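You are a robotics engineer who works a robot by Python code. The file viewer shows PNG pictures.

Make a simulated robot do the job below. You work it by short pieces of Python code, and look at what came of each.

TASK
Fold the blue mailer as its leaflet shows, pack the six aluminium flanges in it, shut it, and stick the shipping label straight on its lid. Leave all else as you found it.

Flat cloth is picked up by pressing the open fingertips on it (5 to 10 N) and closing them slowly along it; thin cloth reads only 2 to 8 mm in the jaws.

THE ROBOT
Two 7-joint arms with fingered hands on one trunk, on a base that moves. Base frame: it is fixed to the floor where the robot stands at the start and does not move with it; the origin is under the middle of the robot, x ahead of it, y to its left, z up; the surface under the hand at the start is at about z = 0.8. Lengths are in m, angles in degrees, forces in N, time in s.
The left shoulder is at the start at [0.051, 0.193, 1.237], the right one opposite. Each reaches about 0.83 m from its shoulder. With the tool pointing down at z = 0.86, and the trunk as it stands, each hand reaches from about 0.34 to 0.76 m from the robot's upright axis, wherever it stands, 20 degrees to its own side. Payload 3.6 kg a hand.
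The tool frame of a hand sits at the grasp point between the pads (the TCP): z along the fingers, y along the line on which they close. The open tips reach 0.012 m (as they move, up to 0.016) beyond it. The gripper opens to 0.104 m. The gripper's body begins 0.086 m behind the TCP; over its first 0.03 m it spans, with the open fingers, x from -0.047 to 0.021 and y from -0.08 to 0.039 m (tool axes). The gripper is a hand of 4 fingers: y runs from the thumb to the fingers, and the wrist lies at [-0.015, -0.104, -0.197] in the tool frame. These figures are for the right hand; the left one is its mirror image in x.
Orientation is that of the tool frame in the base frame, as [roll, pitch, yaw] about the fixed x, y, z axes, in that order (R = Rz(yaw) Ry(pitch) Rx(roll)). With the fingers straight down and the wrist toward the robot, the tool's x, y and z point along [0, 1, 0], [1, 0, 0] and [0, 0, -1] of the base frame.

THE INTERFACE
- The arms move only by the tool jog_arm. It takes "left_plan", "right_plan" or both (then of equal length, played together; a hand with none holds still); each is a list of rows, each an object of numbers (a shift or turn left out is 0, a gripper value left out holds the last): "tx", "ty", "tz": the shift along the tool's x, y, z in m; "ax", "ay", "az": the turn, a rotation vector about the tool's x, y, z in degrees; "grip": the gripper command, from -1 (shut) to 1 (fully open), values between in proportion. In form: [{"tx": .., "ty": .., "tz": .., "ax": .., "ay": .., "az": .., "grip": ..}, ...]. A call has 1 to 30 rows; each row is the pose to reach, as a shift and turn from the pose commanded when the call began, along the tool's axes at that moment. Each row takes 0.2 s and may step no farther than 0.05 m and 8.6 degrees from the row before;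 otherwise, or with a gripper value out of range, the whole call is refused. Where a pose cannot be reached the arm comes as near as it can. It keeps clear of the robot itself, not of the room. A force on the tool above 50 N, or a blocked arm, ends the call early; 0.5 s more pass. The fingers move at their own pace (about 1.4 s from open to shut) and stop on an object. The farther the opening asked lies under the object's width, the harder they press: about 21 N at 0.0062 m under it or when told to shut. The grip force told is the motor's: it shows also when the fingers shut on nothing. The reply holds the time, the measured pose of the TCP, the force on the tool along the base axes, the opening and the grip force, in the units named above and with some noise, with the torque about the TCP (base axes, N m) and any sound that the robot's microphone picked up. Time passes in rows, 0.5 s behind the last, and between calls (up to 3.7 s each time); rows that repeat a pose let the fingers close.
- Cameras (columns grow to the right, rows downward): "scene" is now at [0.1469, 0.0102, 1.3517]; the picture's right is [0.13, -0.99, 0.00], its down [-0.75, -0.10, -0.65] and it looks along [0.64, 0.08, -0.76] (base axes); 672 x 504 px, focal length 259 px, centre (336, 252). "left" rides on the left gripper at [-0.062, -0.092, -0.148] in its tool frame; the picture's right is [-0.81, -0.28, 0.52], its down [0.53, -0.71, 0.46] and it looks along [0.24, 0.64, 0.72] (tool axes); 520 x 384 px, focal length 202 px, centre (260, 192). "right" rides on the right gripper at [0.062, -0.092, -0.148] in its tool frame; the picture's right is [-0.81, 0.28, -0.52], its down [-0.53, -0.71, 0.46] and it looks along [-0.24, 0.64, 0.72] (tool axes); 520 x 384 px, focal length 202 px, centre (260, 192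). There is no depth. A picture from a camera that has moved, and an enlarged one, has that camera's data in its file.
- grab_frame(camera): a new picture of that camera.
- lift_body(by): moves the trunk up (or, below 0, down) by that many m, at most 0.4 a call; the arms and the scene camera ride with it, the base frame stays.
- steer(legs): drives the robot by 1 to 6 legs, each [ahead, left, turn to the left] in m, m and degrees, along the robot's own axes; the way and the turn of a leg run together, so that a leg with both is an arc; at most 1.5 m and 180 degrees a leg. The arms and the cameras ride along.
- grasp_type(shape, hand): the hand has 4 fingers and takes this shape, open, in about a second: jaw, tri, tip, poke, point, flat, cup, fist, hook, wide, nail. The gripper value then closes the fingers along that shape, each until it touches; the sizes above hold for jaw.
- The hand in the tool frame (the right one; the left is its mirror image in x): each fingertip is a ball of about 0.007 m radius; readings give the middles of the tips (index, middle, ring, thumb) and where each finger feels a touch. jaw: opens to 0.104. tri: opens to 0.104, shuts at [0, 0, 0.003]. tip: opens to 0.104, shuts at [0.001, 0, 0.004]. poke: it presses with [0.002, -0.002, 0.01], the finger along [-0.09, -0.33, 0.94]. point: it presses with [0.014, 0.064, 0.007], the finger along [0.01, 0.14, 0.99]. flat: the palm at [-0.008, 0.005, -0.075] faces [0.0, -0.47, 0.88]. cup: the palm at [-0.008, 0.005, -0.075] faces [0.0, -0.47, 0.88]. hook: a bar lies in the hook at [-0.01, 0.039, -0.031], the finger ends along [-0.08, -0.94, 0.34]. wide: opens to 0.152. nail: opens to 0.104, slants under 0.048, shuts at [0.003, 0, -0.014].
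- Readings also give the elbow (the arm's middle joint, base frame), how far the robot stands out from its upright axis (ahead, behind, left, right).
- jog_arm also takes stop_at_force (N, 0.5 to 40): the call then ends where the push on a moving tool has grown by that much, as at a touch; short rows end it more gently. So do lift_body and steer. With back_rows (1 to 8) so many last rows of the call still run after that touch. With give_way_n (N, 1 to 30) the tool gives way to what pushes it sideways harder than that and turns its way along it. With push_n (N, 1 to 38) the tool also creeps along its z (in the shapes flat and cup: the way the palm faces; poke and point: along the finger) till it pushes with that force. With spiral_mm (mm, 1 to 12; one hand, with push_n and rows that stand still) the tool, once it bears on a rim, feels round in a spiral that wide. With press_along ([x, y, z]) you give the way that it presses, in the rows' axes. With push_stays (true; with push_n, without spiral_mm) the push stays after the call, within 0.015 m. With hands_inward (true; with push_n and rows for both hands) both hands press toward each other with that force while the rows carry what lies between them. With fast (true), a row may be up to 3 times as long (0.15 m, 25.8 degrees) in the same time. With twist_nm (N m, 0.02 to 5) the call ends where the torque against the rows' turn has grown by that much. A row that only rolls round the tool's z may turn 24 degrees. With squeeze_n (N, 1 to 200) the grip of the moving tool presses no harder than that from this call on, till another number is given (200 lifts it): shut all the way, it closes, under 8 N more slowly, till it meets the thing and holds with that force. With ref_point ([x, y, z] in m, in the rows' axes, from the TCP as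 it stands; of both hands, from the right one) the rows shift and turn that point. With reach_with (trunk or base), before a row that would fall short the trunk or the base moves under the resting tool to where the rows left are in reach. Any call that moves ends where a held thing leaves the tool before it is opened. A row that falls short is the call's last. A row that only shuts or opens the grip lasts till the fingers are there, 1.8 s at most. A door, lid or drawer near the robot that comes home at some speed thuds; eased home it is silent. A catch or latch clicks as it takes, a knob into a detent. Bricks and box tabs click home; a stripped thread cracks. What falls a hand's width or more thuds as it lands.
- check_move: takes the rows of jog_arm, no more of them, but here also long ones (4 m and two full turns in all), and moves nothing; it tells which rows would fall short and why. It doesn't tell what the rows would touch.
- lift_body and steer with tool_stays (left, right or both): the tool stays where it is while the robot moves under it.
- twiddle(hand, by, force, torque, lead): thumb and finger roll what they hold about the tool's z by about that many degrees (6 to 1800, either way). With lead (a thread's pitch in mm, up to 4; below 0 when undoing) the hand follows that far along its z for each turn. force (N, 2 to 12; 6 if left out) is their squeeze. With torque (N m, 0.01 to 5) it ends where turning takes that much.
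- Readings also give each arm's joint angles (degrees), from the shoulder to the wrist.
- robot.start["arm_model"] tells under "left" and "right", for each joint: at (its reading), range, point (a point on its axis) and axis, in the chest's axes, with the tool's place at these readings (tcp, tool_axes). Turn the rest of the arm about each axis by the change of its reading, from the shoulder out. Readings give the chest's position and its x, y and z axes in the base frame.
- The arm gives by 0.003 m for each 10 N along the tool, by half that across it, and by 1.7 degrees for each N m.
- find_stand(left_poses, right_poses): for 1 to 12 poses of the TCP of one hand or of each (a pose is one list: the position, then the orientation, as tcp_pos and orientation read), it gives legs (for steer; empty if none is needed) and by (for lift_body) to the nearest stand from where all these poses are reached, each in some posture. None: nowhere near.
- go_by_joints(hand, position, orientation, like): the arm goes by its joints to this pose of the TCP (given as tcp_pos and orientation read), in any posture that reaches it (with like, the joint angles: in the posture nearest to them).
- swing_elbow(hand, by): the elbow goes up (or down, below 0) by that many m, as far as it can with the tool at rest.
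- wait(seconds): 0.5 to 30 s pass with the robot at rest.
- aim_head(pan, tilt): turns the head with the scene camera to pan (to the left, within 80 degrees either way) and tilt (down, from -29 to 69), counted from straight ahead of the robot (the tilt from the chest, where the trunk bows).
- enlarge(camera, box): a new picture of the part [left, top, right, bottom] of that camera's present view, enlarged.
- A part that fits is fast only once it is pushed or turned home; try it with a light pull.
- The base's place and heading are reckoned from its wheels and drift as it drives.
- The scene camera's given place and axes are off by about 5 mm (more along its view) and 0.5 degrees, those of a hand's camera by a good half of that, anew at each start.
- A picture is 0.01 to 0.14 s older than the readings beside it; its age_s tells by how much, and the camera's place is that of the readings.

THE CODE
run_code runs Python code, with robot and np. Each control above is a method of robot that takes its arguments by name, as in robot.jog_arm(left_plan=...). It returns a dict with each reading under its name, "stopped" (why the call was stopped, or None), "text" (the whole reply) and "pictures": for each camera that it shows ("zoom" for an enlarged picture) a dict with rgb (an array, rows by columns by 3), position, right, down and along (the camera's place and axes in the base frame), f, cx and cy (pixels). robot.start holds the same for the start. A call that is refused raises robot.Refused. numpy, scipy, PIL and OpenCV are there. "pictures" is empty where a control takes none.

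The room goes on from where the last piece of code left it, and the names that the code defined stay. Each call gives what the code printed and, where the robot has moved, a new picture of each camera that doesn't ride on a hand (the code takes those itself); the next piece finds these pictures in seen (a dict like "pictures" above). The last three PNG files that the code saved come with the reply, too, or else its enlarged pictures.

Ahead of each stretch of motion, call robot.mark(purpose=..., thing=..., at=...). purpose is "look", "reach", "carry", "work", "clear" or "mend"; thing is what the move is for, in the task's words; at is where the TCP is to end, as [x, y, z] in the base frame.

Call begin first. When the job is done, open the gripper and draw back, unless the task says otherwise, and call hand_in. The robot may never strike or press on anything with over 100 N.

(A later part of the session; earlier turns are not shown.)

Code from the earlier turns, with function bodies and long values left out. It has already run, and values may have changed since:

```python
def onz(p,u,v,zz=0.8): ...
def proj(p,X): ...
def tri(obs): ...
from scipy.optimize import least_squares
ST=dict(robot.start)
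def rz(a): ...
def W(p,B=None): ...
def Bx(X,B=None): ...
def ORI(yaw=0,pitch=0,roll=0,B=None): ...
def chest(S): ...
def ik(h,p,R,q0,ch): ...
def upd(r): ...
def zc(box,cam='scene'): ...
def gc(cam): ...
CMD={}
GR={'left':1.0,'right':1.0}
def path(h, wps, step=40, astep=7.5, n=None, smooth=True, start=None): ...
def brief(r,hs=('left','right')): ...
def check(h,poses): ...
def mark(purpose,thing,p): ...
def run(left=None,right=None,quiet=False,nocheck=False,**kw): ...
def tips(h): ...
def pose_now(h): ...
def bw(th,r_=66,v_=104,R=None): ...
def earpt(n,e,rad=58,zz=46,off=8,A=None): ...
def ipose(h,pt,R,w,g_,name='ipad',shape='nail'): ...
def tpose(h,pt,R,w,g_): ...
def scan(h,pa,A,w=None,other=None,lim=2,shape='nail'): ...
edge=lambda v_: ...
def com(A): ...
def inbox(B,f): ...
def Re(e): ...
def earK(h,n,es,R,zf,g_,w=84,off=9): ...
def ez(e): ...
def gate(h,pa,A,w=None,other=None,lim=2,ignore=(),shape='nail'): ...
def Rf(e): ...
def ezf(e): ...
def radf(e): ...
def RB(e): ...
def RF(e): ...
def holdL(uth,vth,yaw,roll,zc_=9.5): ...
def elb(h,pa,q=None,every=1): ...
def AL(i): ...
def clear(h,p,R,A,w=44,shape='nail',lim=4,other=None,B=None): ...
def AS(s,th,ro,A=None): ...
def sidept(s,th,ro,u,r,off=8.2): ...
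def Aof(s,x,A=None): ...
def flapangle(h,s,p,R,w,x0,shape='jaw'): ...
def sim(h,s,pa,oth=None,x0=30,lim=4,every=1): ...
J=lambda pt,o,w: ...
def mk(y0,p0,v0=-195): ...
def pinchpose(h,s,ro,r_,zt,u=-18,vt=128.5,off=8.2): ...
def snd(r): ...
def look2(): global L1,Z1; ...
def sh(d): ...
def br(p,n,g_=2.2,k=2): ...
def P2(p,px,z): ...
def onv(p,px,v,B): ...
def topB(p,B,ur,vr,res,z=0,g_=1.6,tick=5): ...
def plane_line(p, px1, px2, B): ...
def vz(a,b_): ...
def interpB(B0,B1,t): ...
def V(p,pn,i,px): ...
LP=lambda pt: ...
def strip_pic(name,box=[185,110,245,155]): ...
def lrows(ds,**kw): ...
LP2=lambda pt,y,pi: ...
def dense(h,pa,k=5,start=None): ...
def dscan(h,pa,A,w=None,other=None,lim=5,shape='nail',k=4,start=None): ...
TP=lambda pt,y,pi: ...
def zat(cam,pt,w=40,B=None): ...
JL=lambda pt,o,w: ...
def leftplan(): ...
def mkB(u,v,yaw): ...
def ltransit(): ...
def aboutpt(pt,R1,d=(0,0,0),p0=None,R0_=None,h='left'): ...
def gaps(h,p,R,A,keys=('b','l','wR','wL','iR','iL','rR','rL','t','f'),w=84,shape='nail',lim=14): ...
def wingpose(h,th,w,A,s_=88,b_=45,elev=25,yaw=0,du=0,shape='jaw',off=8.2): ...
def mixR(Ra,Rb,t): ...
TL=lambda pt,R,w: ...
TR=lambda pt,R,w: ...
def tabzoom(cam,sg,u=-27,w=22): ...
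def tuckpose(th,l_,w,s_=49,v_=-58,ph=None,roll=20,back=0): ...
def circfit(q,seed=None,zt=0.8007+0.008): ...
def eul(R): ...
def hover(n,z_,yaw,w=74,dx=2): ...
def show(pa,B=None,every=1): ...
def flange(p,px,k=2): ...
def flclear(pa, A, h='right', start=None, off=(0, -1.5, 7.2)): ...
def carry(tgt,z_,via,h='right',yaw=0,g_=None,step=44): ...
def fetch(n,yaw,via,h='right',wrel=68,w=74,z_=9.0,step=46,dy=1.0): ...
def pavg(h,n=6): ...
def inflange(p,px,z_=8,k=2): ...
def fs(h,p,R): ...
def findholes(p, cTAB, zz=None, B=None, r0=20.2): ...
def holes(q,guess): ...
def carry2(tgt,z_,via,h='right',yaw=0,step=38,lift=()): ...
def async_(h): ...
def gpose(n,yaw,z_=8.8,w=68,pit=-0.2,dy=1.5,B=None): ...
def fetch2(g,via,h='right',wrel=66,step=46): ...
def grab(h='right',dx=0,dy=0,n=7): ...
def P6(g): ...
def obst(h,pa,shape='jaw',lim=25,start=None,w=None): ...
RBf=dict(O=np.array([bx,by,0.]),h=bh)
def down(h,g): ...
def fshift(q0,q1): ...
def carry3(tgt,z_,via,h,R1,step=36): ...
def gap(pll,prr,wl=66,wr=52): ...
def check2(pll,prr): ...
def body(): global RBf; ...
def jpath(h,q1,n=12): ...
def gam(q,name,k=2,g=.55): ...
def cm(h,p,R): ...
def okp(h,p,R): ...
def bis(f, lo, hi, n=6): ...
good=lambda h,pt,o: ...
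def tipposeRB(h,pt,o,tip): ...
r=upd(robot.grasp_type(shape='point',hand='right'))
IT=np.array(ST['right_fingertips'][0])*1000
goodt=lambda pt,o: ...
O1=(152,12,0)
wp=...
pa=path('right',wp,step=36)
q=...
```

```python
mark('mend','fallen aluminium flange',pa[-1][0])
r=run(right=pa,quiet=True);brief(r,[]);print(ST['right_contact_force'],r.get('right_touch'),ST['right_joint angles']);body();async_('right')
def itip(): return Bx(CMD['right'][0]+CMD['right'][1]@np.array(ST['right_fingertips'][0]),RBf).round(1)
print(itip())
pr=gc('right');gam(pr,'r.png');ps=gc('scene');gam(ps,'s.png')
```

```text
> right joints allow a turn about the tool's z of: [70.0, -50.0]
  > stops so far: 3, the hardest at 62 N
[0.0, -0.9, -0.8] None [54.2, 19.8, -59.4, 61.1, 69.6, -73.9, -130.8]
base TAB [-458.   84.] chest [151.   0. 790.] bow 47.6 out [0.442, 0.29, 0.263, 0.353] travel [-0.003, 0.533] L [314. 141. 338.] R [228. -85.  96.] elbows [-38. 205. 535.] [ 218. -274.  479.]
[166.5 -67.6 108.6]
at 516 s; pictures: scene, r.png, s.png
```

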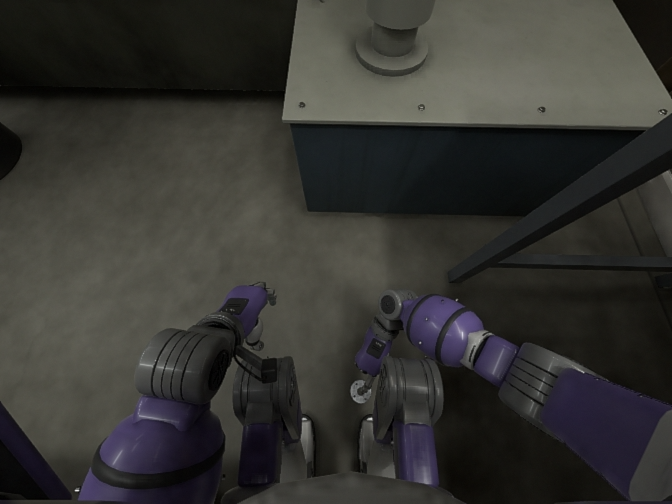

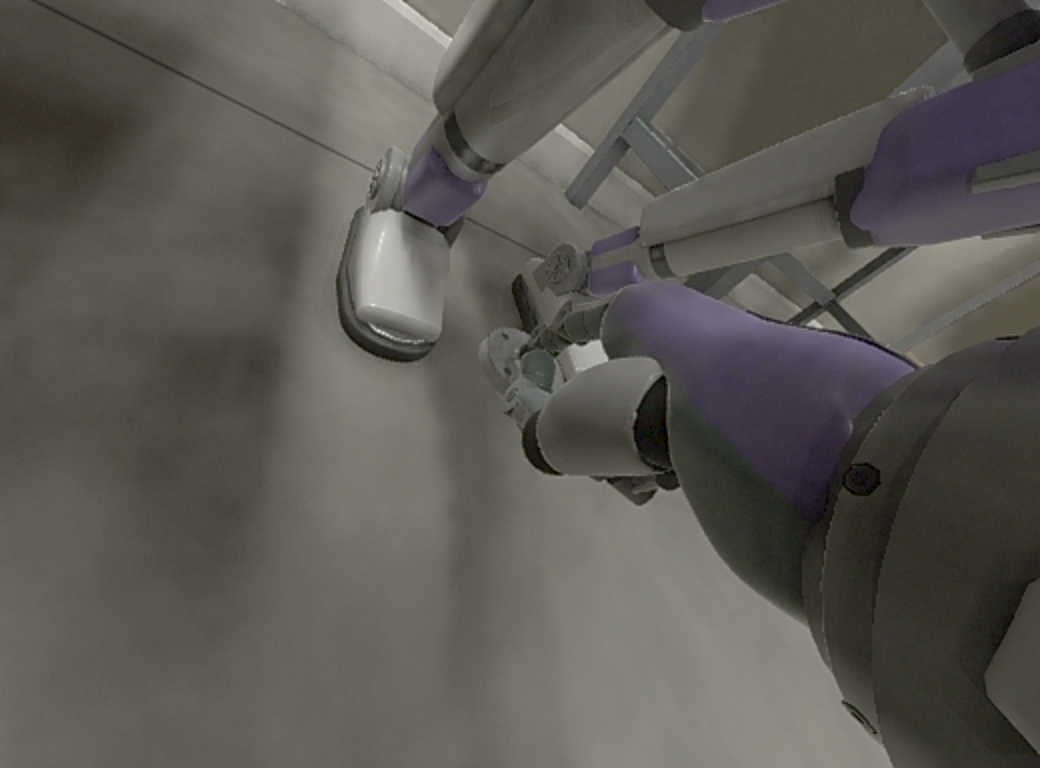

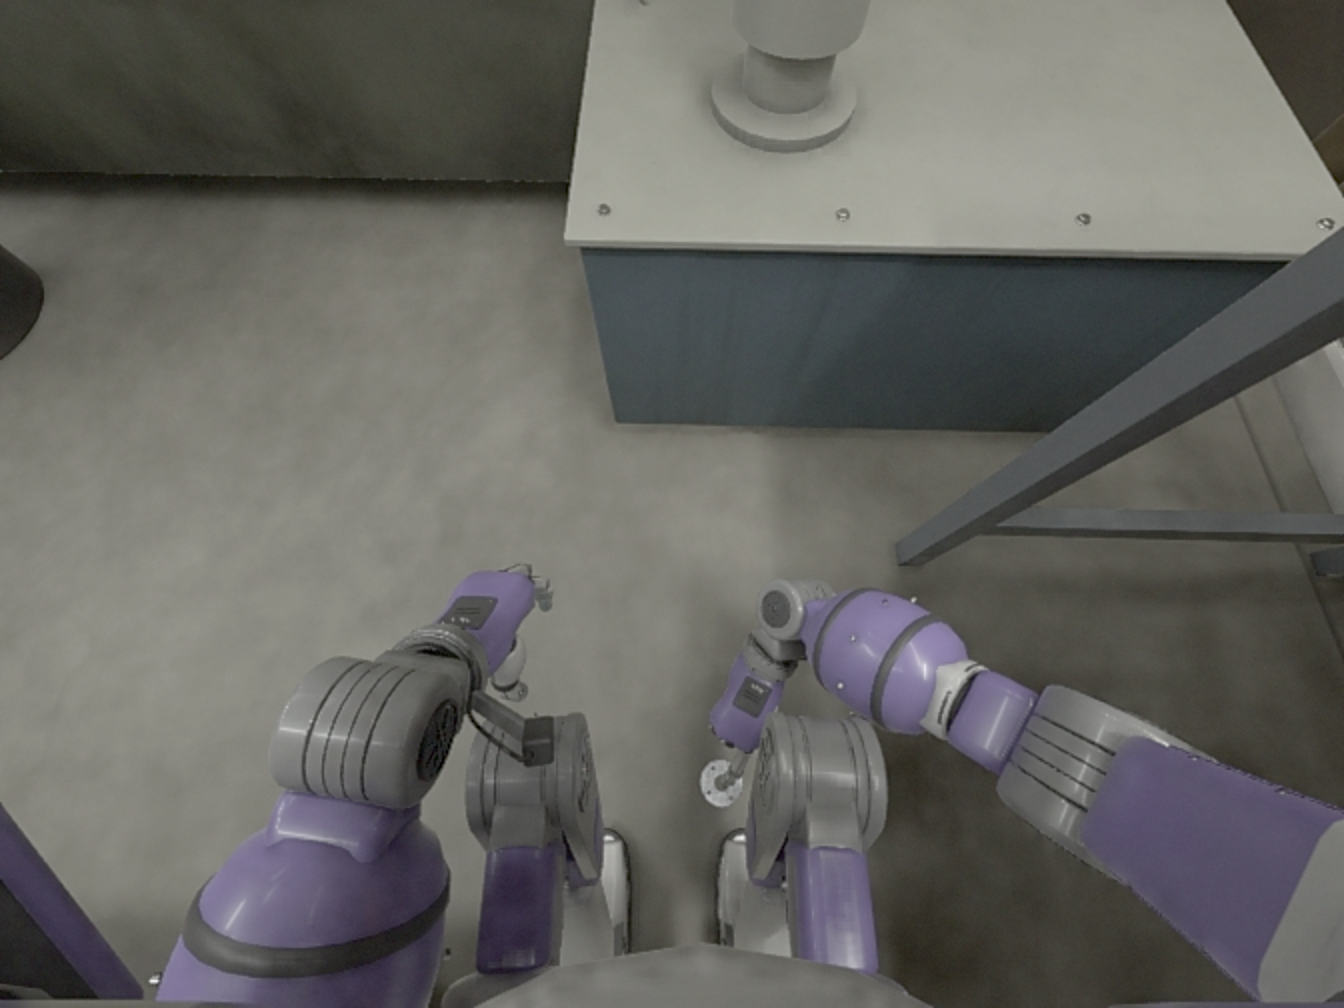

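```python
print(ST['right_fingertips'])
zs=zc([335,368,391,410]);gam(zs,'z.png',1,.7);zr=zc([225,145,305,205],'right');gam(zr,'z2.png',2,.6)
c=proj(zs,W(itip(),RBf));print(c,proj(zr,W(itip(),RBf))*2,proj(zr,W((161.5,-65.5,90),RBf))*2)
```

```text
[[0.0137, 0.0629, -0.0001], [-0.009, -0.0073, -0.0573], [-0.0248, -0.0101, -0.0627], [0.0183, 0.0316, -0.0277]]
[326.4633 266.9939] [510.2482 397.577 ] [396.2643 491.7417]
at 516 s; pictures: z.png, z2.png
```

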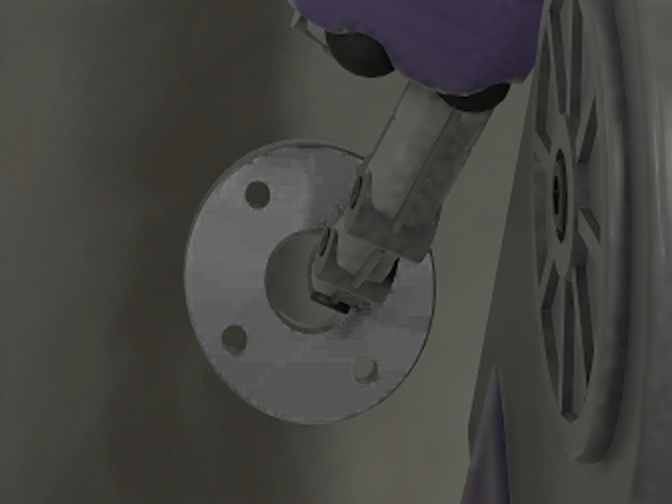

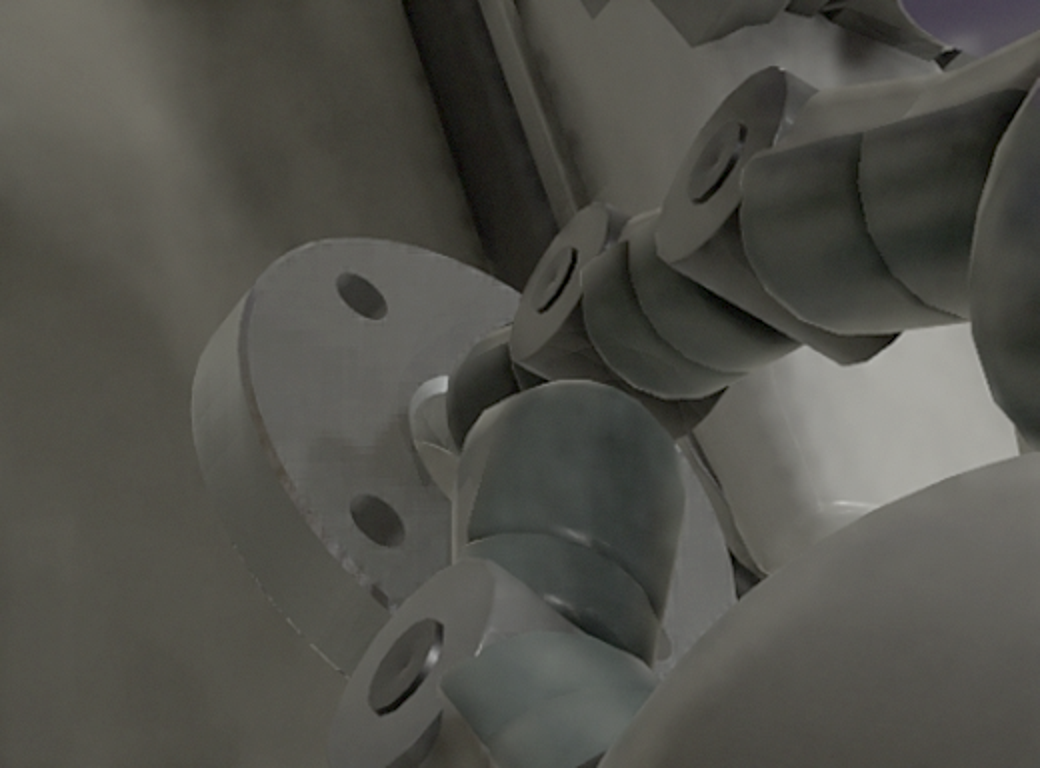

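```python
def fitfl(q,px,c0,k=2,B=None):
    B=B or RBf;best=None
    def f(x,sg):
        P_=[W((x[0]+20.2*np.cos(x[3]+sg*i*np.pi/2),x[1]+20.2*np.sin(x[3]+sg*i*np.pi/2),x[2]),B) for i,_ in px]
        return (proj(q,np.array(P_))*k-np.array([p for _,p in px])).ravel()
    for sg in(1,-1):
        for a in np.arange(0,6.2,.8):
            s=least_squares(f,np.r_[c0,a],args=(sg,))
            if best is None or s.cost<best.cost: best=s
    print(best.x.round(1),best.fun.round(1));return best.x[:3]
c=fitfl(zr,[(0,(361,295)),(1,(377,520)),(2,(660,640))],(161,-65,90))
print('scene',fitfl(zs,[(0,(257,194)),(1,(234,339)),(2,(364,371))],(161,-65,90),k=1))
for a,b_ in(((364,371),(361,295)),):
    X,e=tri([(zs,*a),(zr,b_[0]/2,b_[1]/2)]);print(Bx(X,RBf).round(1),np.round(e,4))
print([Bx(onz(zr,x/2,y/2,z_),RBf).round(1) for z_ in(.09,.095,.1) for x,y in[(361,295),(377,520)]])
print([Bx(onz(zs,x,y,.09),RBf).round(1) for x,y in[(257,194),(234,339),(364,371)]])
print(Bx(ST['right_tcp_pos'],RBf),Bx(pose_now('right')[0],RBf))
```

```text
[167.7 -63.7 102.4   3.7] [ 1.4 -3.7  1.8  2.5 -3.3  0.9]
[162.1 -65.1  96.6   6.9] [ 0.4  0.2 -0.7  0.1  0.3 -0.4]
scene [162.1328 -65.1149  96.6264]
[147.2 -74.3 100.5] [0.002 0.002]
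[array([135.7, -62.8,  90. ]), array([165.7, -68.8,  90. ]), array([142.1, -67.8,  95. ]), array([171. , -73.6,  95. ]), array([148.4, -72.8, 100. ]), array([176.2, -78.3, 100. ])]
[array([178.4, -54.4,  90. ]), array([150.1, -48.8,  90. ]), array([144.2, -76.8,  90. ])]
[228.4697 -84.5719  95.6   ] [226.2139 -83.9602  95.9293]
at 516 s; pictures: none, as the robot has not moved
```

```python
def dRB(d): return rz(RBf['h'])@np.array(d,float)/1000
p,R=CMD['right']
pa=[(p+dRB((-1,6.5,0)),R,1.0),(p+dRB((-1,6.5,-3)),R,1.0),(p+dRB((-1,6.5,-6)),R,1.0)]
print(check('right',pa))
r=run(right=pa,stop_at_force=1.5,nocheck=True,quiet=True);brief(r,[]);print(ST['right_contact_force'],r.get('right_touch'));async_('right');print(itip())
zs=zc([335,368,391,410]);gam(zs,'z.png',1,.7);zr=zc([225,145,305,205],'right');gam(zr,'z2.png',2,.6)
```

```text
every row is in reach
  > right joints allow a turn about the tool's z of: [40.0, -20.0]
  > stops so far: 3, the hardest at 62 N
[0.3, 0.0, 0.5] None
[165.2 -61.3 102.9]
at 517 s; pictures: scene, z.png, z2.png
```

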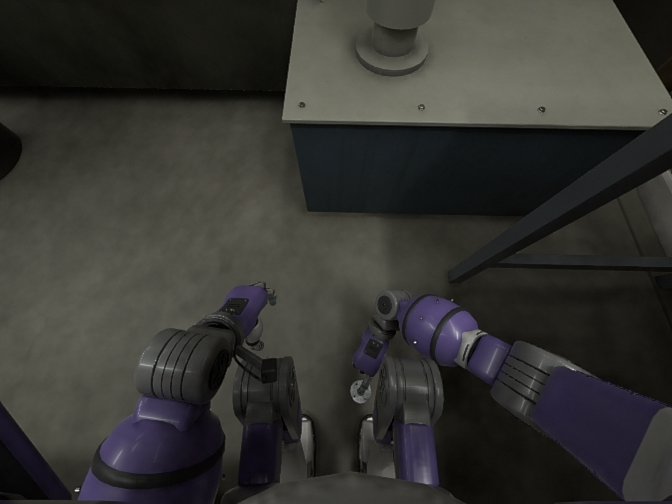

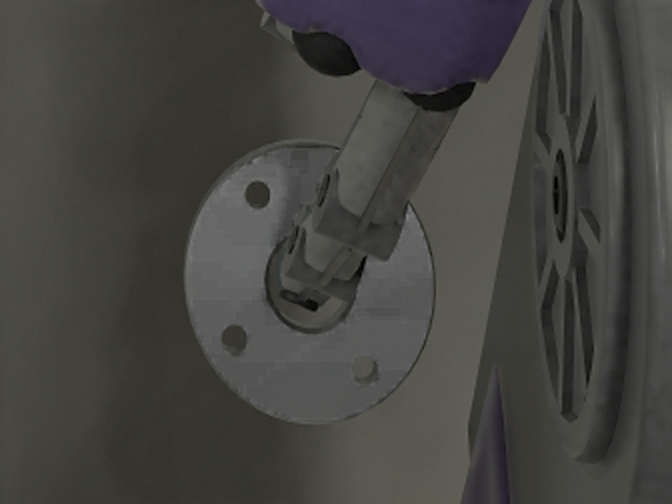

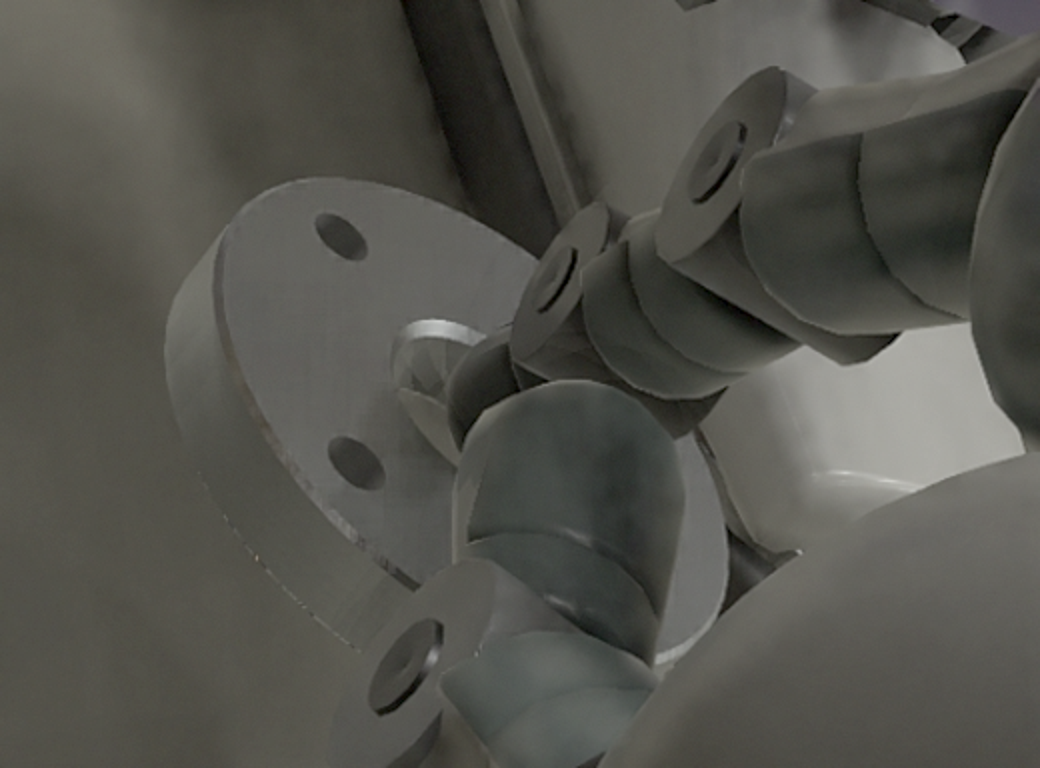

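```python
p,R=CMD['right']
r=upd(robot.jog_arm(right_plan=[{}]*4,push_n=1));print(r['text'][:900]);async_('right');print(itip())
zr=zc([225,145,305,205],'right');gam(zr,'z2.png',2,.6)
```

```text
t: 517.6
left_tcp_pos: [-0.196, 0.4512, 0.3382]
left_orientation: [-169.4, 0.5, -169.2]
left_contact_force: [0.1, -0.8, -0.4]
left_mean force: [0.11, 0.17, -0.09]
left_ft_torque: [0.02, 0.0, 0.01]
left_grip_width: 0.0688
left_finger_force: 0.0
left_shape: tri
left_fingertips: [[-0.0096, 0.0417, 0.0038], [0.0091, 0.0409, 0.0045], [0.0243, -0.0064, -0.0564], [0.0, -0.0424, 0.0027]]
left_joint angles: [2.3, 3.8, -9.6, 144.0, -6.5, -72.5, 6.4]
left_elbow: [-0.176, 0.0938, 0.5351]
right_tcp_pos: [0.0362, 0.4189, 0.0881]
right_orientation: [168.3, 0.0, -14.6]
right_contact_force: [-0.2, 0.3, -0.6]
right_mean force: [0.11, -0.08, 0.0]
right_ft_torque: [0.02, 0.0, 0.0]
right_grip_width: 0.0958
right_finger_force: 0.1
right_shape: point
right_fingertips: [[0.0137, 0.0629, -0.0001], [-0.009, -0.0073, -0.0573], [-0.0248, -0.0101, -0.0627], [0.0183, 0.0316, -0.0277]]
right_joint angles: [54.7, 17.8,
[166.3 -60.3 101.2]
at 518 s; pictures: scene, z2.png
```

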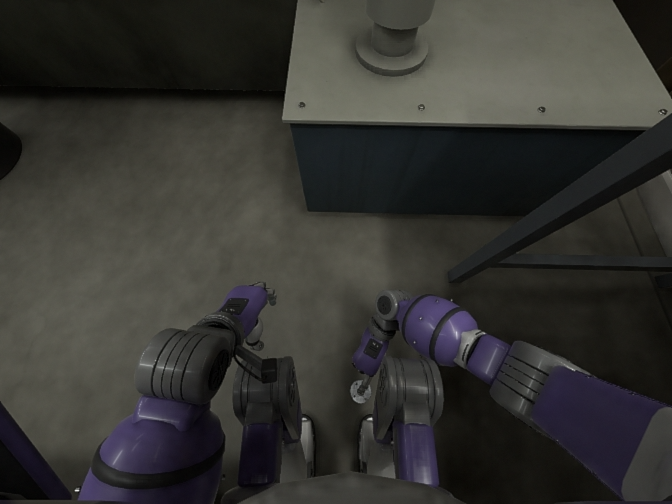

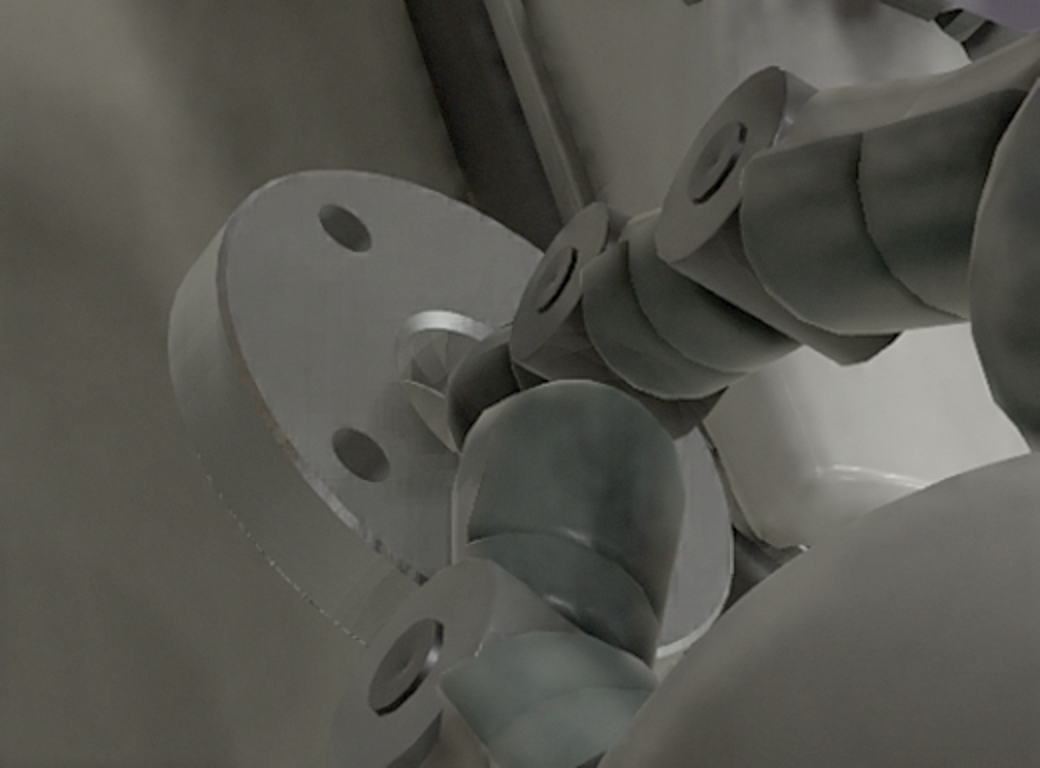

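```python
print(r['text'][880:])
def intool(q,px,k=2):
    p,R=pose_now('right');c=fitfl(q,px,(165,-62,98),k);t=Bx(p+R@np.array(ST['right_fingertips'][0]),RBf);print('tip-flange',(t-c).round(1));return c
intool(zr,[(0,(345,228)),(1,(361,454))]+[])
# outline of the top face: fit the circle on a level plane
out=[(228,235),(255,192),(330,171),(420,185),(540,243),(232,340),(290,450),(360,535),(420,580),(700,430),(727,500),(722,600),(680,645)]
def f(x):
    P_=np.array([Bx(onz(zr,u/2,v/2,x[2]/1000),RBf) for u,v in out]);H_=np.array([Bx(onz(zr,u/2,v/2,x[2]/1000),RBf) for u,v in[(345,228),(361,454)]])
    return np.r_[np.hypot(*(P_[:,:2]-x[:2]).T)-26.5,np.hypot(*(H_[:,:2]-x[:2]).T)-20.2]
s=least_squares(f,[165,-62,98.]);p,R=pose_now('right');print(s.x.round(1),s.fun.round(1),'tip',Bx(p+R@np.array(ST['right_fingertips'][0]),RBf).round(1))
```

```text
angles: [54.7, 17.8, -59.4, 57.8, 69.5, -73.2, -132.0]
right_elbow: [0.2205, 0.4507, 0.4755]
right joints allow a turn about the tool's z of: [30.0, 0.0]
trunk travel left (down, up): [-0.003, 0.533]
robot x, y, heading: [0.0149, 0.1788, 103.5]
stands out: [0.442, 0.29, 0.263, 0.342]
chest position: [-0.0204, 0.3257, 0.7898]
chest axes: [[-0.1587, 0.6555, -0.7383], [-0.9719, -0.2353, 0.0], [-0.1737, 0.7176, 0.6744]]
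head pan, tilt: [0.0, 68.7]
stops so far: 3, the hardest at 62 N
[162.4 -59.3  97.6   3.7] [-0. -0.  0. -0.]
tip-flange [ 2.4 -1.6  3.9]
[165.9 -62.3 100.3] [-0.1  0.1 -0.4 -0.1  0.9  0.1  0.1  0.6  0.2 -0.2 -0.2 -0.3 -0.  -0.3 -0.7] tip [164.8 -60.8 101.5]
at 518 s; pictures: none, as the robot has not moved
```

```python
IT=np.array(ST['right_fingertips'][0])*1000
AZ=-42;ea=np.array([np.cos(np.radians(AZ)),np.sin(np.radians(AZ))])
for az in(-42,-20):
    e_=np.array([np.cos(np.radians(az)),np.sin(np.radians(az))])
    print(az,'min radius of the tip at z=80:',bis(lambda r_:goodt((*(e_*r_),80),(180+az,-10,0)),250,290,6))
async_('right');t=itip();print(t)
end=ea*255
wp=[tipposeRB('right',(*(t[:2]*.5+end*.5+[6,4]),101.3),(146,10,0),IT),tipposeRB('right',(*end,101.3),(138,8,0),IT)]
pa=path('right',wp,step=9);print(len(pa),check('right',pa))
for o in[(AZ,-78,0),(AZ,-70,0),(AZ-15,-78,0)]:
    R=ORI(*o,RBf);p=W((*(ea*290),96),RBf)
    for q0 in([30,20,-30,70,60,-70,50],[30,20,-30,70,-110,70,-130],[30,20,10,70,0,70,0]):
        q,e,P=ik('right',p,R,np.array(q0,float),chest(ST));print(o,q.round(),round(e,1),'elb',Bx(P[3],RBf).round(),'wr',Bx(P[5],RBf).round())
    print(okp('right',p+dRB((*(ea*25),15)),R))
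```

```text
-42 min radius of the tip at z=80: 273.8
-20 min radius of the tip at z=80: 273.8
[166.3 -60.3 101.2]
15 every row is in reach
(-42, -78, 0) [ 45.  24. -28.  46.  64. -71.  26.] 0.0 elb [ 179. -308.  484.] wr [ 333. -320.  239.]
(-42, -78, 0) [  45.   24.  -28.   46. -116.   71. -154.] 0.0 elb [ 179. -309.  484.] wr [ 333. -320.  239.]
(-42, -78, 0) [ 43.  11.   6.  46.  33. -82.  16.] 0.0 elb [ 167. -257.  468.] wr [ 333. -320.  239.]
post
(-42, -70, 0) [ 38.  27. -26.  61.  57. -67.  36.] 0.0 elb [ 142. -324.  491.] wr [ 317. -305.  262.]
(-42, -70, 0) [  38.   27.  -27.   61. -123.   67. -144.] 0.0 elb [ 142. -324.  492.] wr [ 317. -305.  262.]
(-42, -70, 0) [ 34.  11.   4.  61.  32. -79.  23.] 0.0 elb [ 123. -256.  471.] wr [ 317. -305.  262.]
post
(-57, -78, 0) [ 40.  27. -26.  48.  75. -65.  30.] 0.0 elb [ 154. -323.  491.] wr [ 296. -346.  239.]
(-57, -78, 0) [  40.   27.  -27.   48. -105.   65. -149.] 0.0 elb [ 155. -324.  491.] wr [ 296. -346.  239.]
(-57, -78, 0) [ 38.  14.   7.  48.  45. -78.  23.] 0.0 elb [ 142. -271.  473.] wr [ 296. -346.  239.]
post
at 518 s; pictures: scene
```

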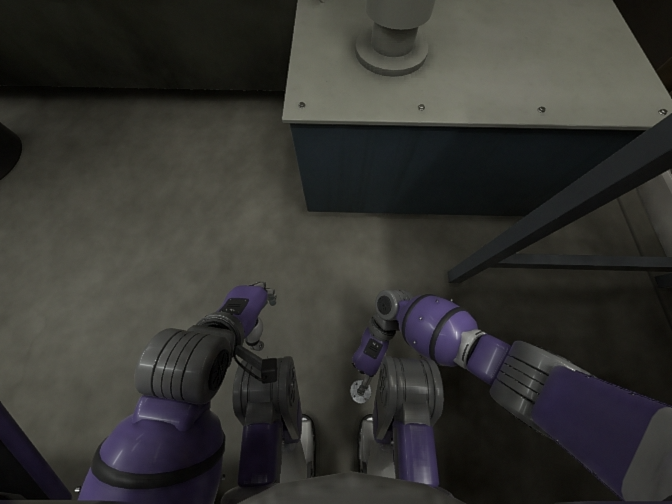

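```python
mark('mend','fallen aluminium flange',pa[-1][0])
r=run(right=pa[:2],quiet=True,stop_at_force=5);brief(r,[]);print(np.array(ST['right_contact_force'])@rz(RBf['h']),r.get('right_touch'));async_('right');print(itip())
zs=zc([335,362,399,410]);gam(zs,'z.png',1,.7);zr=zc([225,145,305,205],'right');gam(zr,'z2.png',2,.6)
```

```text
> right joints allow a turn about the tool's z of: [30.0, 0.0]
  > stops so far: 3, the hardest at 62 N
[0.0934 0.3889 0.4   ] [[0.0161, 0.0586, 0.0029], None, None, None]
[171.4 -75.  101.9]
at 519 s; pictures: scene, z.png, z2.png
```

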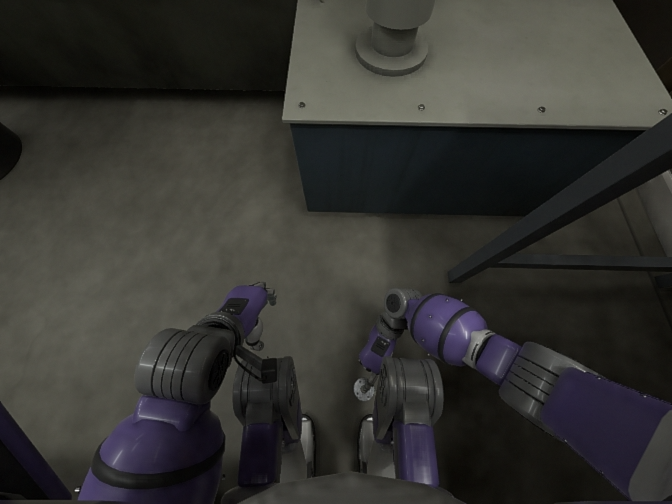

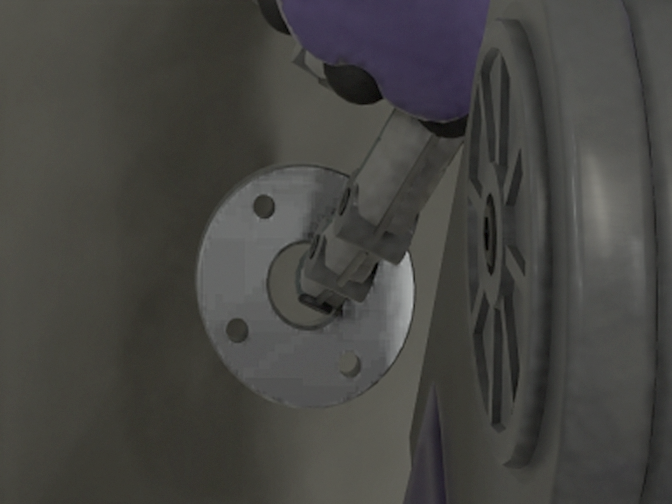

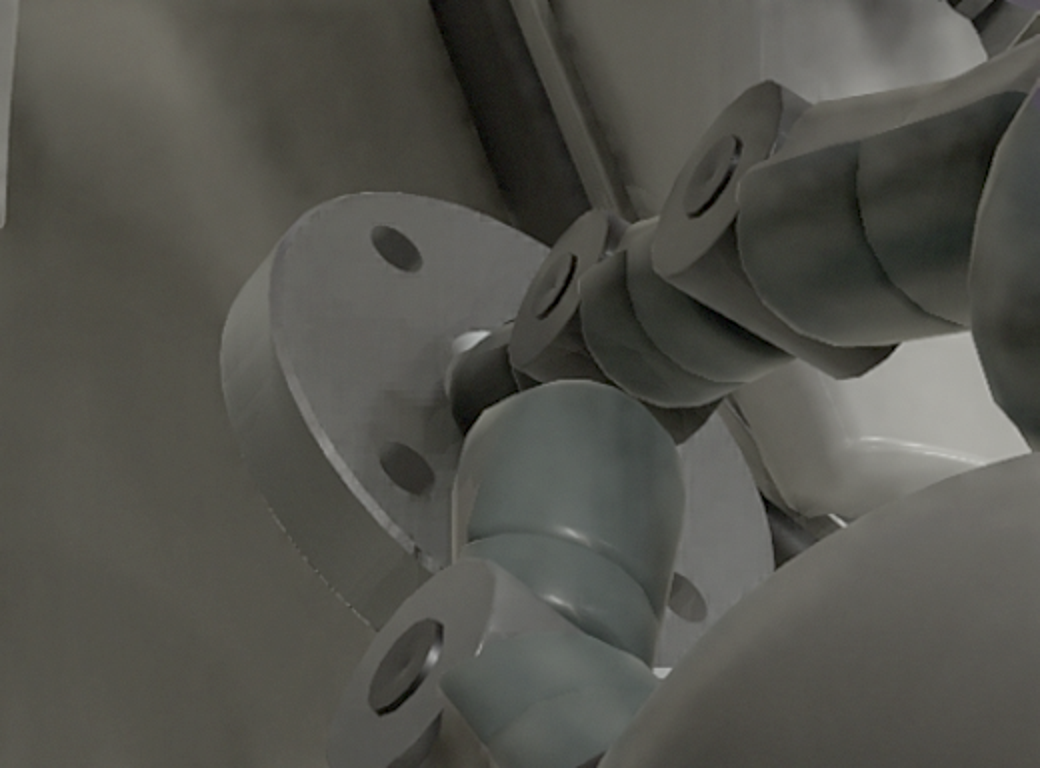

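```python
t=itip();end=ea*249
wp=[tipposeRB('right',(*(t[:2]*.5+end*.5+[-1,-6]),101.3),(146,10,0),IT),tipposeRB('right',(*(end-ea*14),101.3),(140,8,0),IT),tipposeRB('right',(*end,101.3),(138,8,0),IT)]
pa=path('right',wp,step=9);print(len(pa),check('right',pa))
r=run(right=pa,quiet=True);brief(r,[]);snd(r);print(np.array(ST['right_contact_force'])@rz(RBf['h']),r.get('right_touch'));async_('right');t=itip();print(t,np.hypot(*t[:2]))
zr=zc([225,145,305,205],'right');gam(zr,'z2.png',2,.6);gam(gc('scene'),'s.png')
```

```text
13 right hand would fall short: row 5, 6, 7 (row 5: the arm would meet the robot's body; short by 0.008 m and 1.0 degrees; another posture of the arm reaches the last pose; with reach_with the robot looks for a place from which the rows are in reach)
Traceback (most recent call last):
  File "code322", line 4, in <module>
    r=run(right=pa,quiet=True);brief(r,[]);snd(r);print(np.array(ST['right_contact_force'])@rz(RBf['h']),r.get('right_touch'));async_('right');t=itip();print(t,np.hypot(*t[:2]))
  File "code14", line 8, in run
    if not c.startswith('every row'): raise RuntimeError(c)
                                      ^^^^^^^^^^^^^^^^^^^^^
RuntimeError: right hand would fall short: row 5, 6, 7 (row 5: the arm would meet the robot's body; short by 0.008 m and 1.0 degrees; another posture of the arm reaches the last pose; with reach_with the robot looks for a place from which the rows are in reach)
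at 519 s; pictures: scene
```

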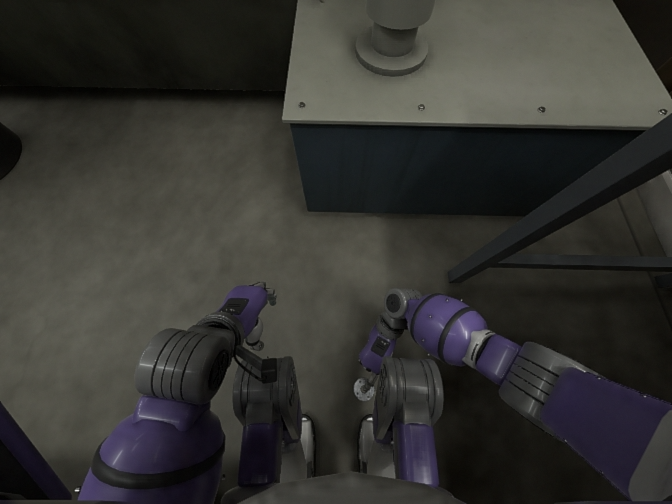

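```python
p,R=CMD['right'];t=Bx(p+R@IT/1000,RBf)
for dz in(-.4,0,.4):
  for bulge in((6,4),(-1,-6)):
    wp=[tipposeRB('right',(*(t[:2]*.5+end*.5+bulge),t[2]+dz),(146,10,0),IT),tipposeRB('right',(*(end-ea*12),t[2]+dz),(140,8.5,0),IT),tipposeRB('right',(*end,t[2]+dz),(138,8,0),IT)]
    pa=path('right',wp,step=9);print(dz,bulge,len(pa),check('right',pa)[:130])
```

```text
-0.4 (6, 4) 13 right hand would fall short: row 6 (row 6: the arm would meet the robot's body; short by 0.008 m and 1.0 degrees; another posture 
-0.4 (-1, -6) 12 every row is in reach
0 (6, 4) 13 every row is in reach
0 (-1, -6) 12 every row is in reach
0.4 (6, 4) 13 every row is in reach
0.4 (-1, -6) 12 every row is in reach
at 519 s; pictures: scene
```

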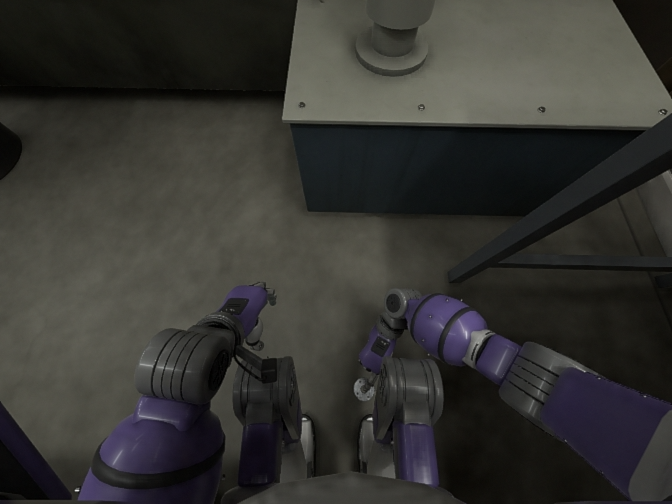

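```python
dz=0.1;bulge=(-1,-6)
wp=[tipposeRB('right',(*(t[:2]*.5+end*.5+bulge),t[2]+dz),(146,10,0),IT),tipposeRB('right',(*(end-ea*12),t[2]+dz),(140,8.5,0),IT),tipposeRB('right',(*end,t[2]+dz),(138,8,0),IT)]
pa=path('right',wp,step=9)
r=run(right=pa,quiet=True);brief(r,[]);snd(r);print(np.array(ST['right_contact_force'])@rz(RBf['h']),r.get('right_touch'));async_('right');t=itip();print(t,np.hypot(*t[:2]))
zr=zc([225,145,305,205],'right');gam(zr,'z2.png',2,.6);gam(gc('scene'),'s.png')
```

```text
> right joints allow a turn about the tool's z of: [100.0, -120.0]
  > stops so far: 3, the hardest at 62 N
SOUND: []
[-0.7974 -0.3228  0.9   ] [[0.0149, 0.0588, 0.0027], None, None, None]
[ 184.1 -165.9  103.4] 247.82175045786437
at 522 s; pictures: scene, z2.png, s.png
```

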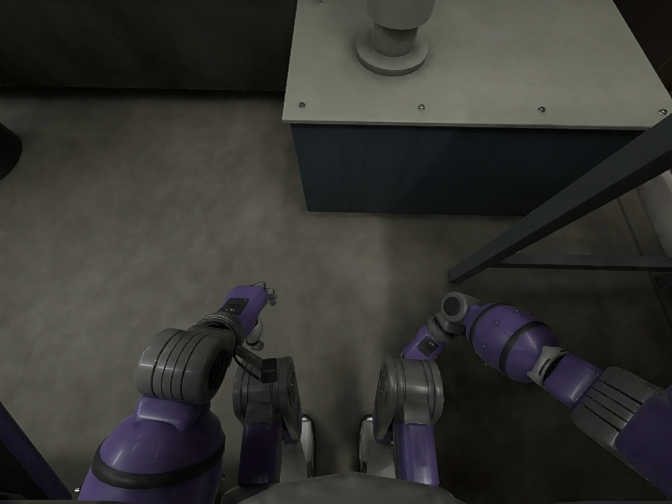

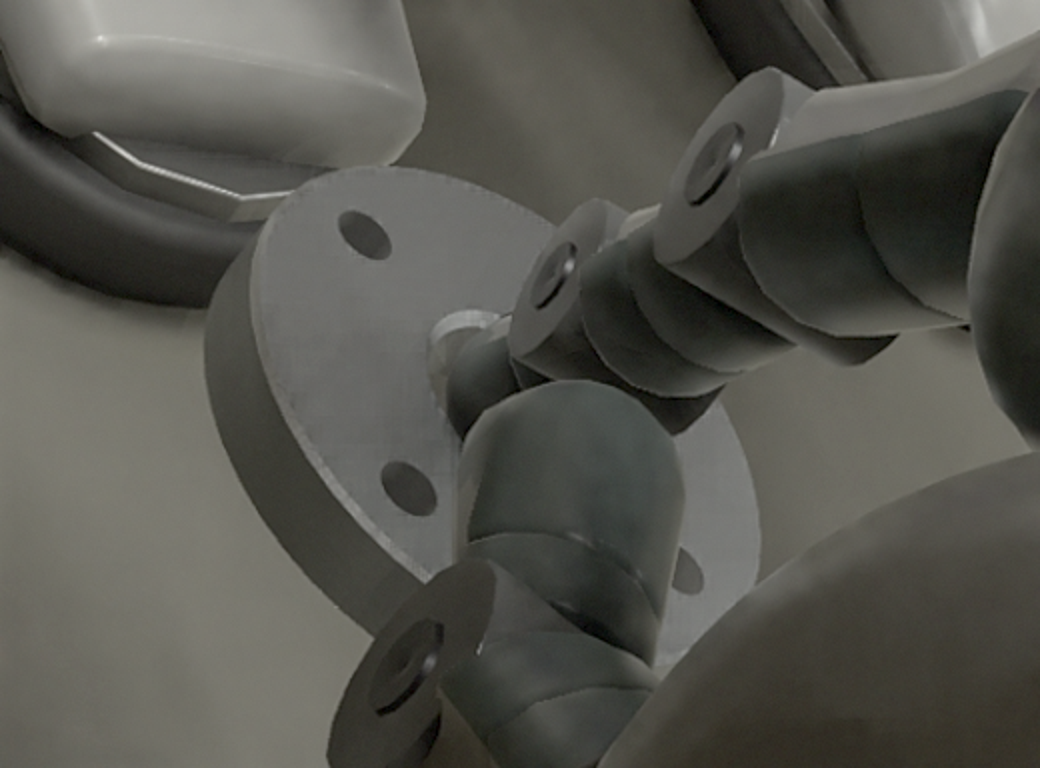

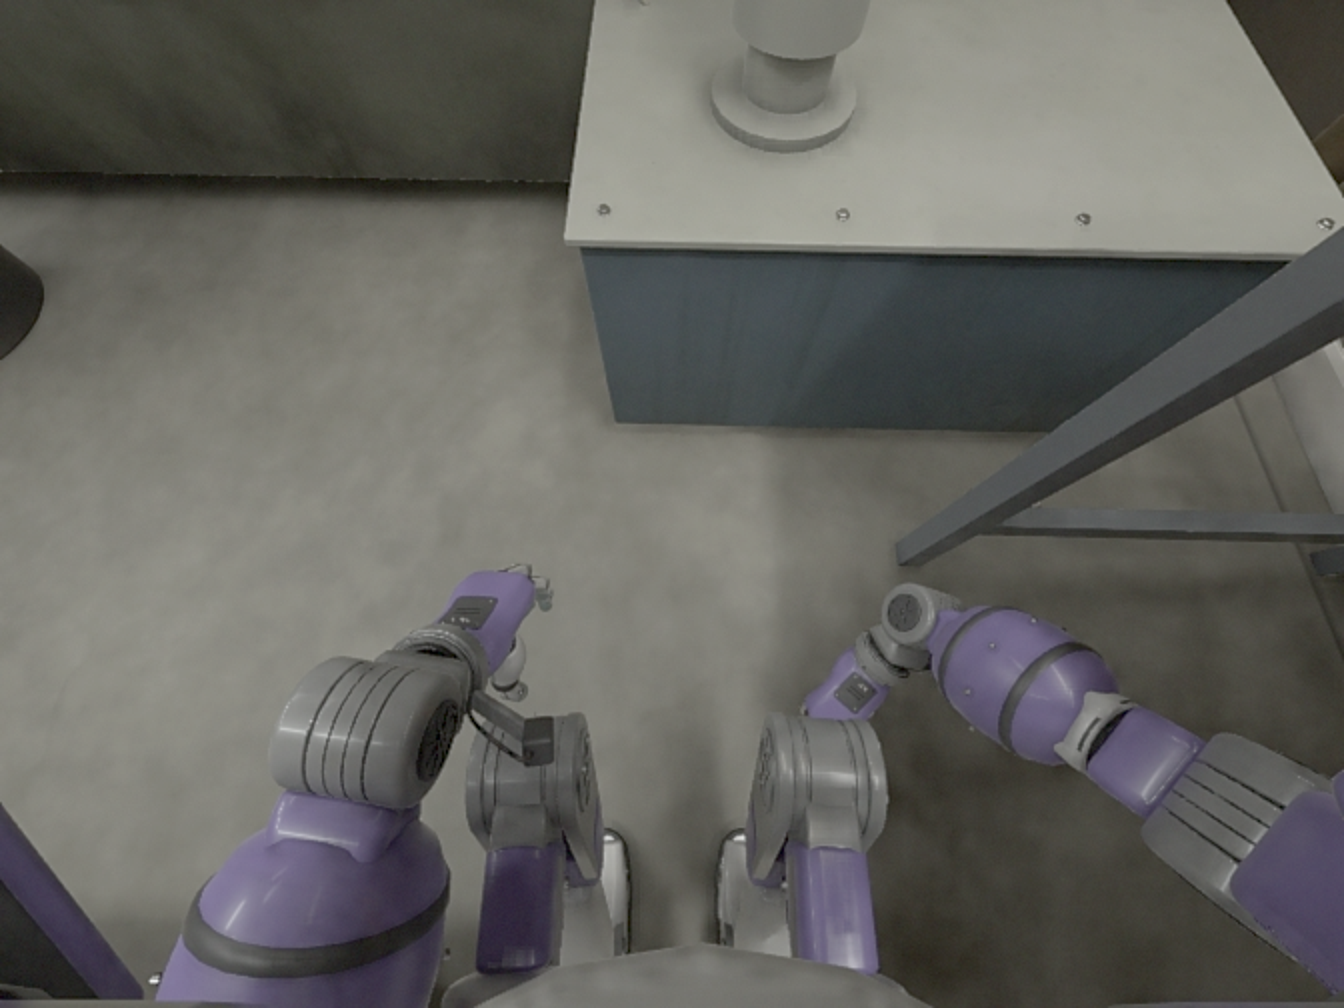

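```python
def fitout(q,out,hol,c0):
    def f(x):
        P_=np.array([Bx(onz(q,u/2,v/2,x[2]/1000),RBf) for u,v in out]);H_=np.array([Bx(onz(q,u/2,v/2,x[2]/1000),RBf) for u,v in hol])
        return np.r_[np.hypot(*(P_[:,:2]-x[:2]).T)-26.4,np.hypot(*(H_[:,:2]-x[:2]).T)-20.2]
    s=least_squares(f,c0);print(s.x.round(1),'r',np.hypot(*s.x[:2]).round(1),s.fun.round(1));return s.x
c=fitout(zr,[(262,250),(295,195),(370,167),(460,182),(550,222),(272,370),(330,470),(420,565),(728,410),(757,490),(757,580)],[(364,235),(409,488),(680,570)],[182,-163,99.])
p,R=pose_now('right');tt=Bx(p+R@IT/1000,RBf);print(tt.round(1),np.hypot(*tt[:2]).round(1),'reading',np.hypot(*Bx(tips('right')[0],RBf)[:2]).round(1))
# the edge in the robot's own commanded frame
p,R=CMD['right'];tt=Bx(p+R@IT/1000,RBf);print('cmd',tt,np.hypot(*tt[:2]),'edge',bis(lambda r_:goodt((*(ea*r_),80),(138,-10,0)),266,282,5))
```

```text
[ 183.1 -162.2  100.8] r 244.6 [ 0.2  0.2 -0.  -0.4 -0.1  0.3 -0.1 -0.2  0.2  0.1  0.1 -0.1 -0.2 -0.2]
[ 183.7 -166.2  103.5] 247.7 reading 249.4
cmd [ 185.4785 -166.6136  102.6606] 249.32381456574856 edge 274.0
at 522 s; pictures: scene
```

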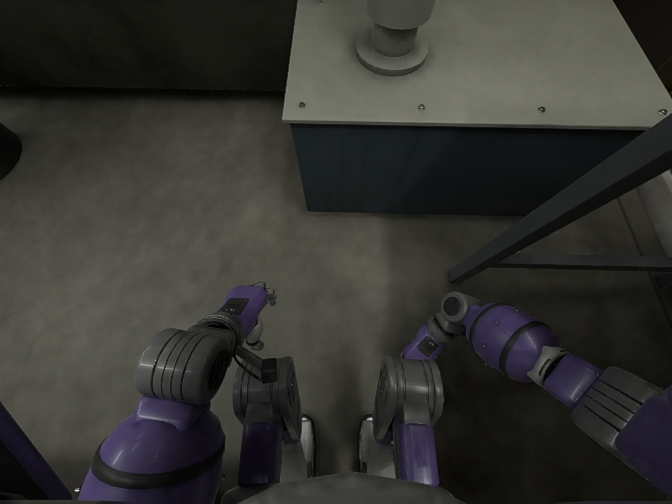

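```python
p,R=CMD['right']
r=run(right=[(p+dRB((*(ea*d),0)),R,1.0) for d in(2.5,5,6.8,7.8)],quiet=True);brief(r,[]);snd(r);print(r.get('right_touch'))
zr2=zc([225,145,305,205],'right');gam(zr2,'z2.png',2,.6);print(np.hypot(*Bx(tips('right')[0],RBf)[:2]).round(1))
```

```text
> right joints allow a turn about the tool's z of: [100.0, -130.0]
  > stops so far: 3, the hardest at 62 N
SOUND: []
[[0.014, 0.057, 0.0026], None, None, None]
259.0
at 523 s; pictures: scene, z2.png
```

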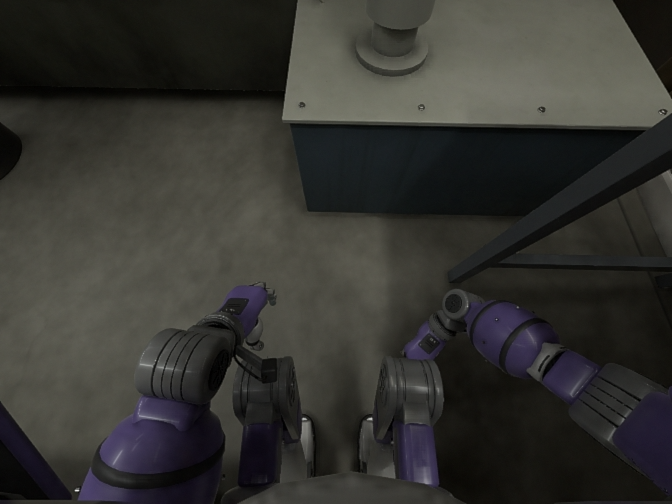

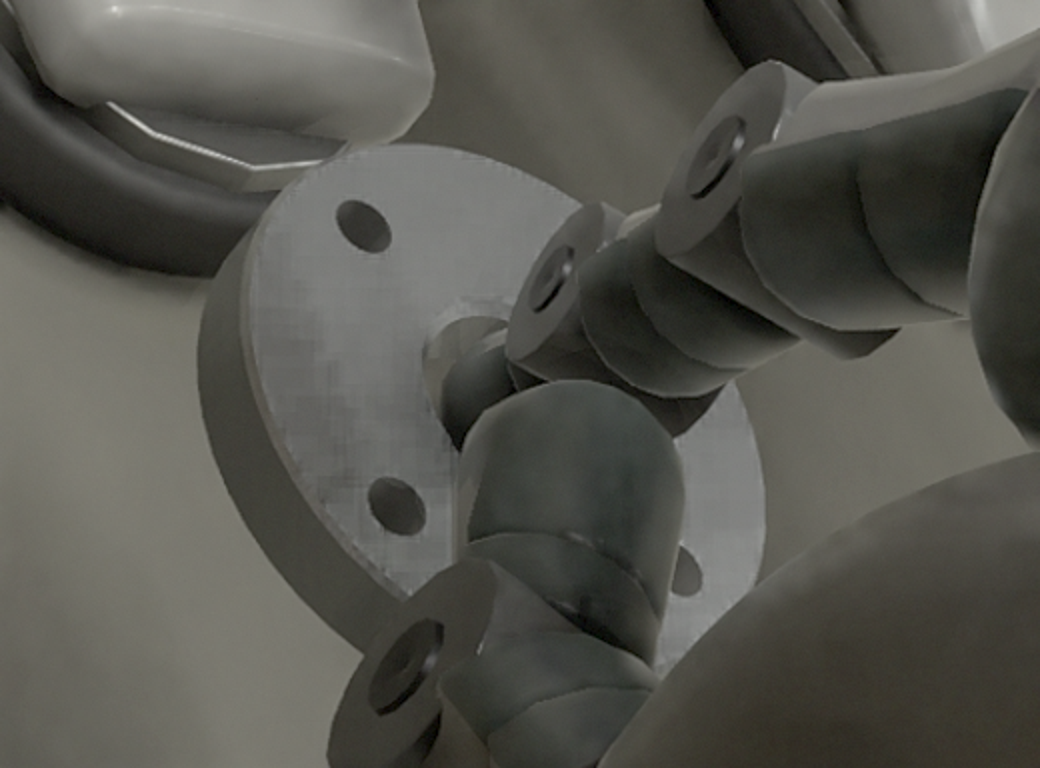

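```python
p,R=CMD['right']
r=run(right=[(p+dRB((*(ea*d),0)),R,1.0) for d in(-1.5,-3)],quiet=True);brief(r,[]);snd(r);print(r.get('right_touch'),ST['right_fingertips'][0])
zr2=zc([225,145,305,205],'right');gam(zr2,'z2.png',2,.6);print(np.hypot(*Bx(tips('right')[0],RBf)[:2]).round(1))
```

```text
> right joints allow a turn about the tool's z of: [100.0, -10.0]
  > stops so far: 3, the hardest at 62 N
SOUND: []
None [0.0136, 0.0613, 0.0001]
256.1
at 524 s; pictures: scene, z2.png
```

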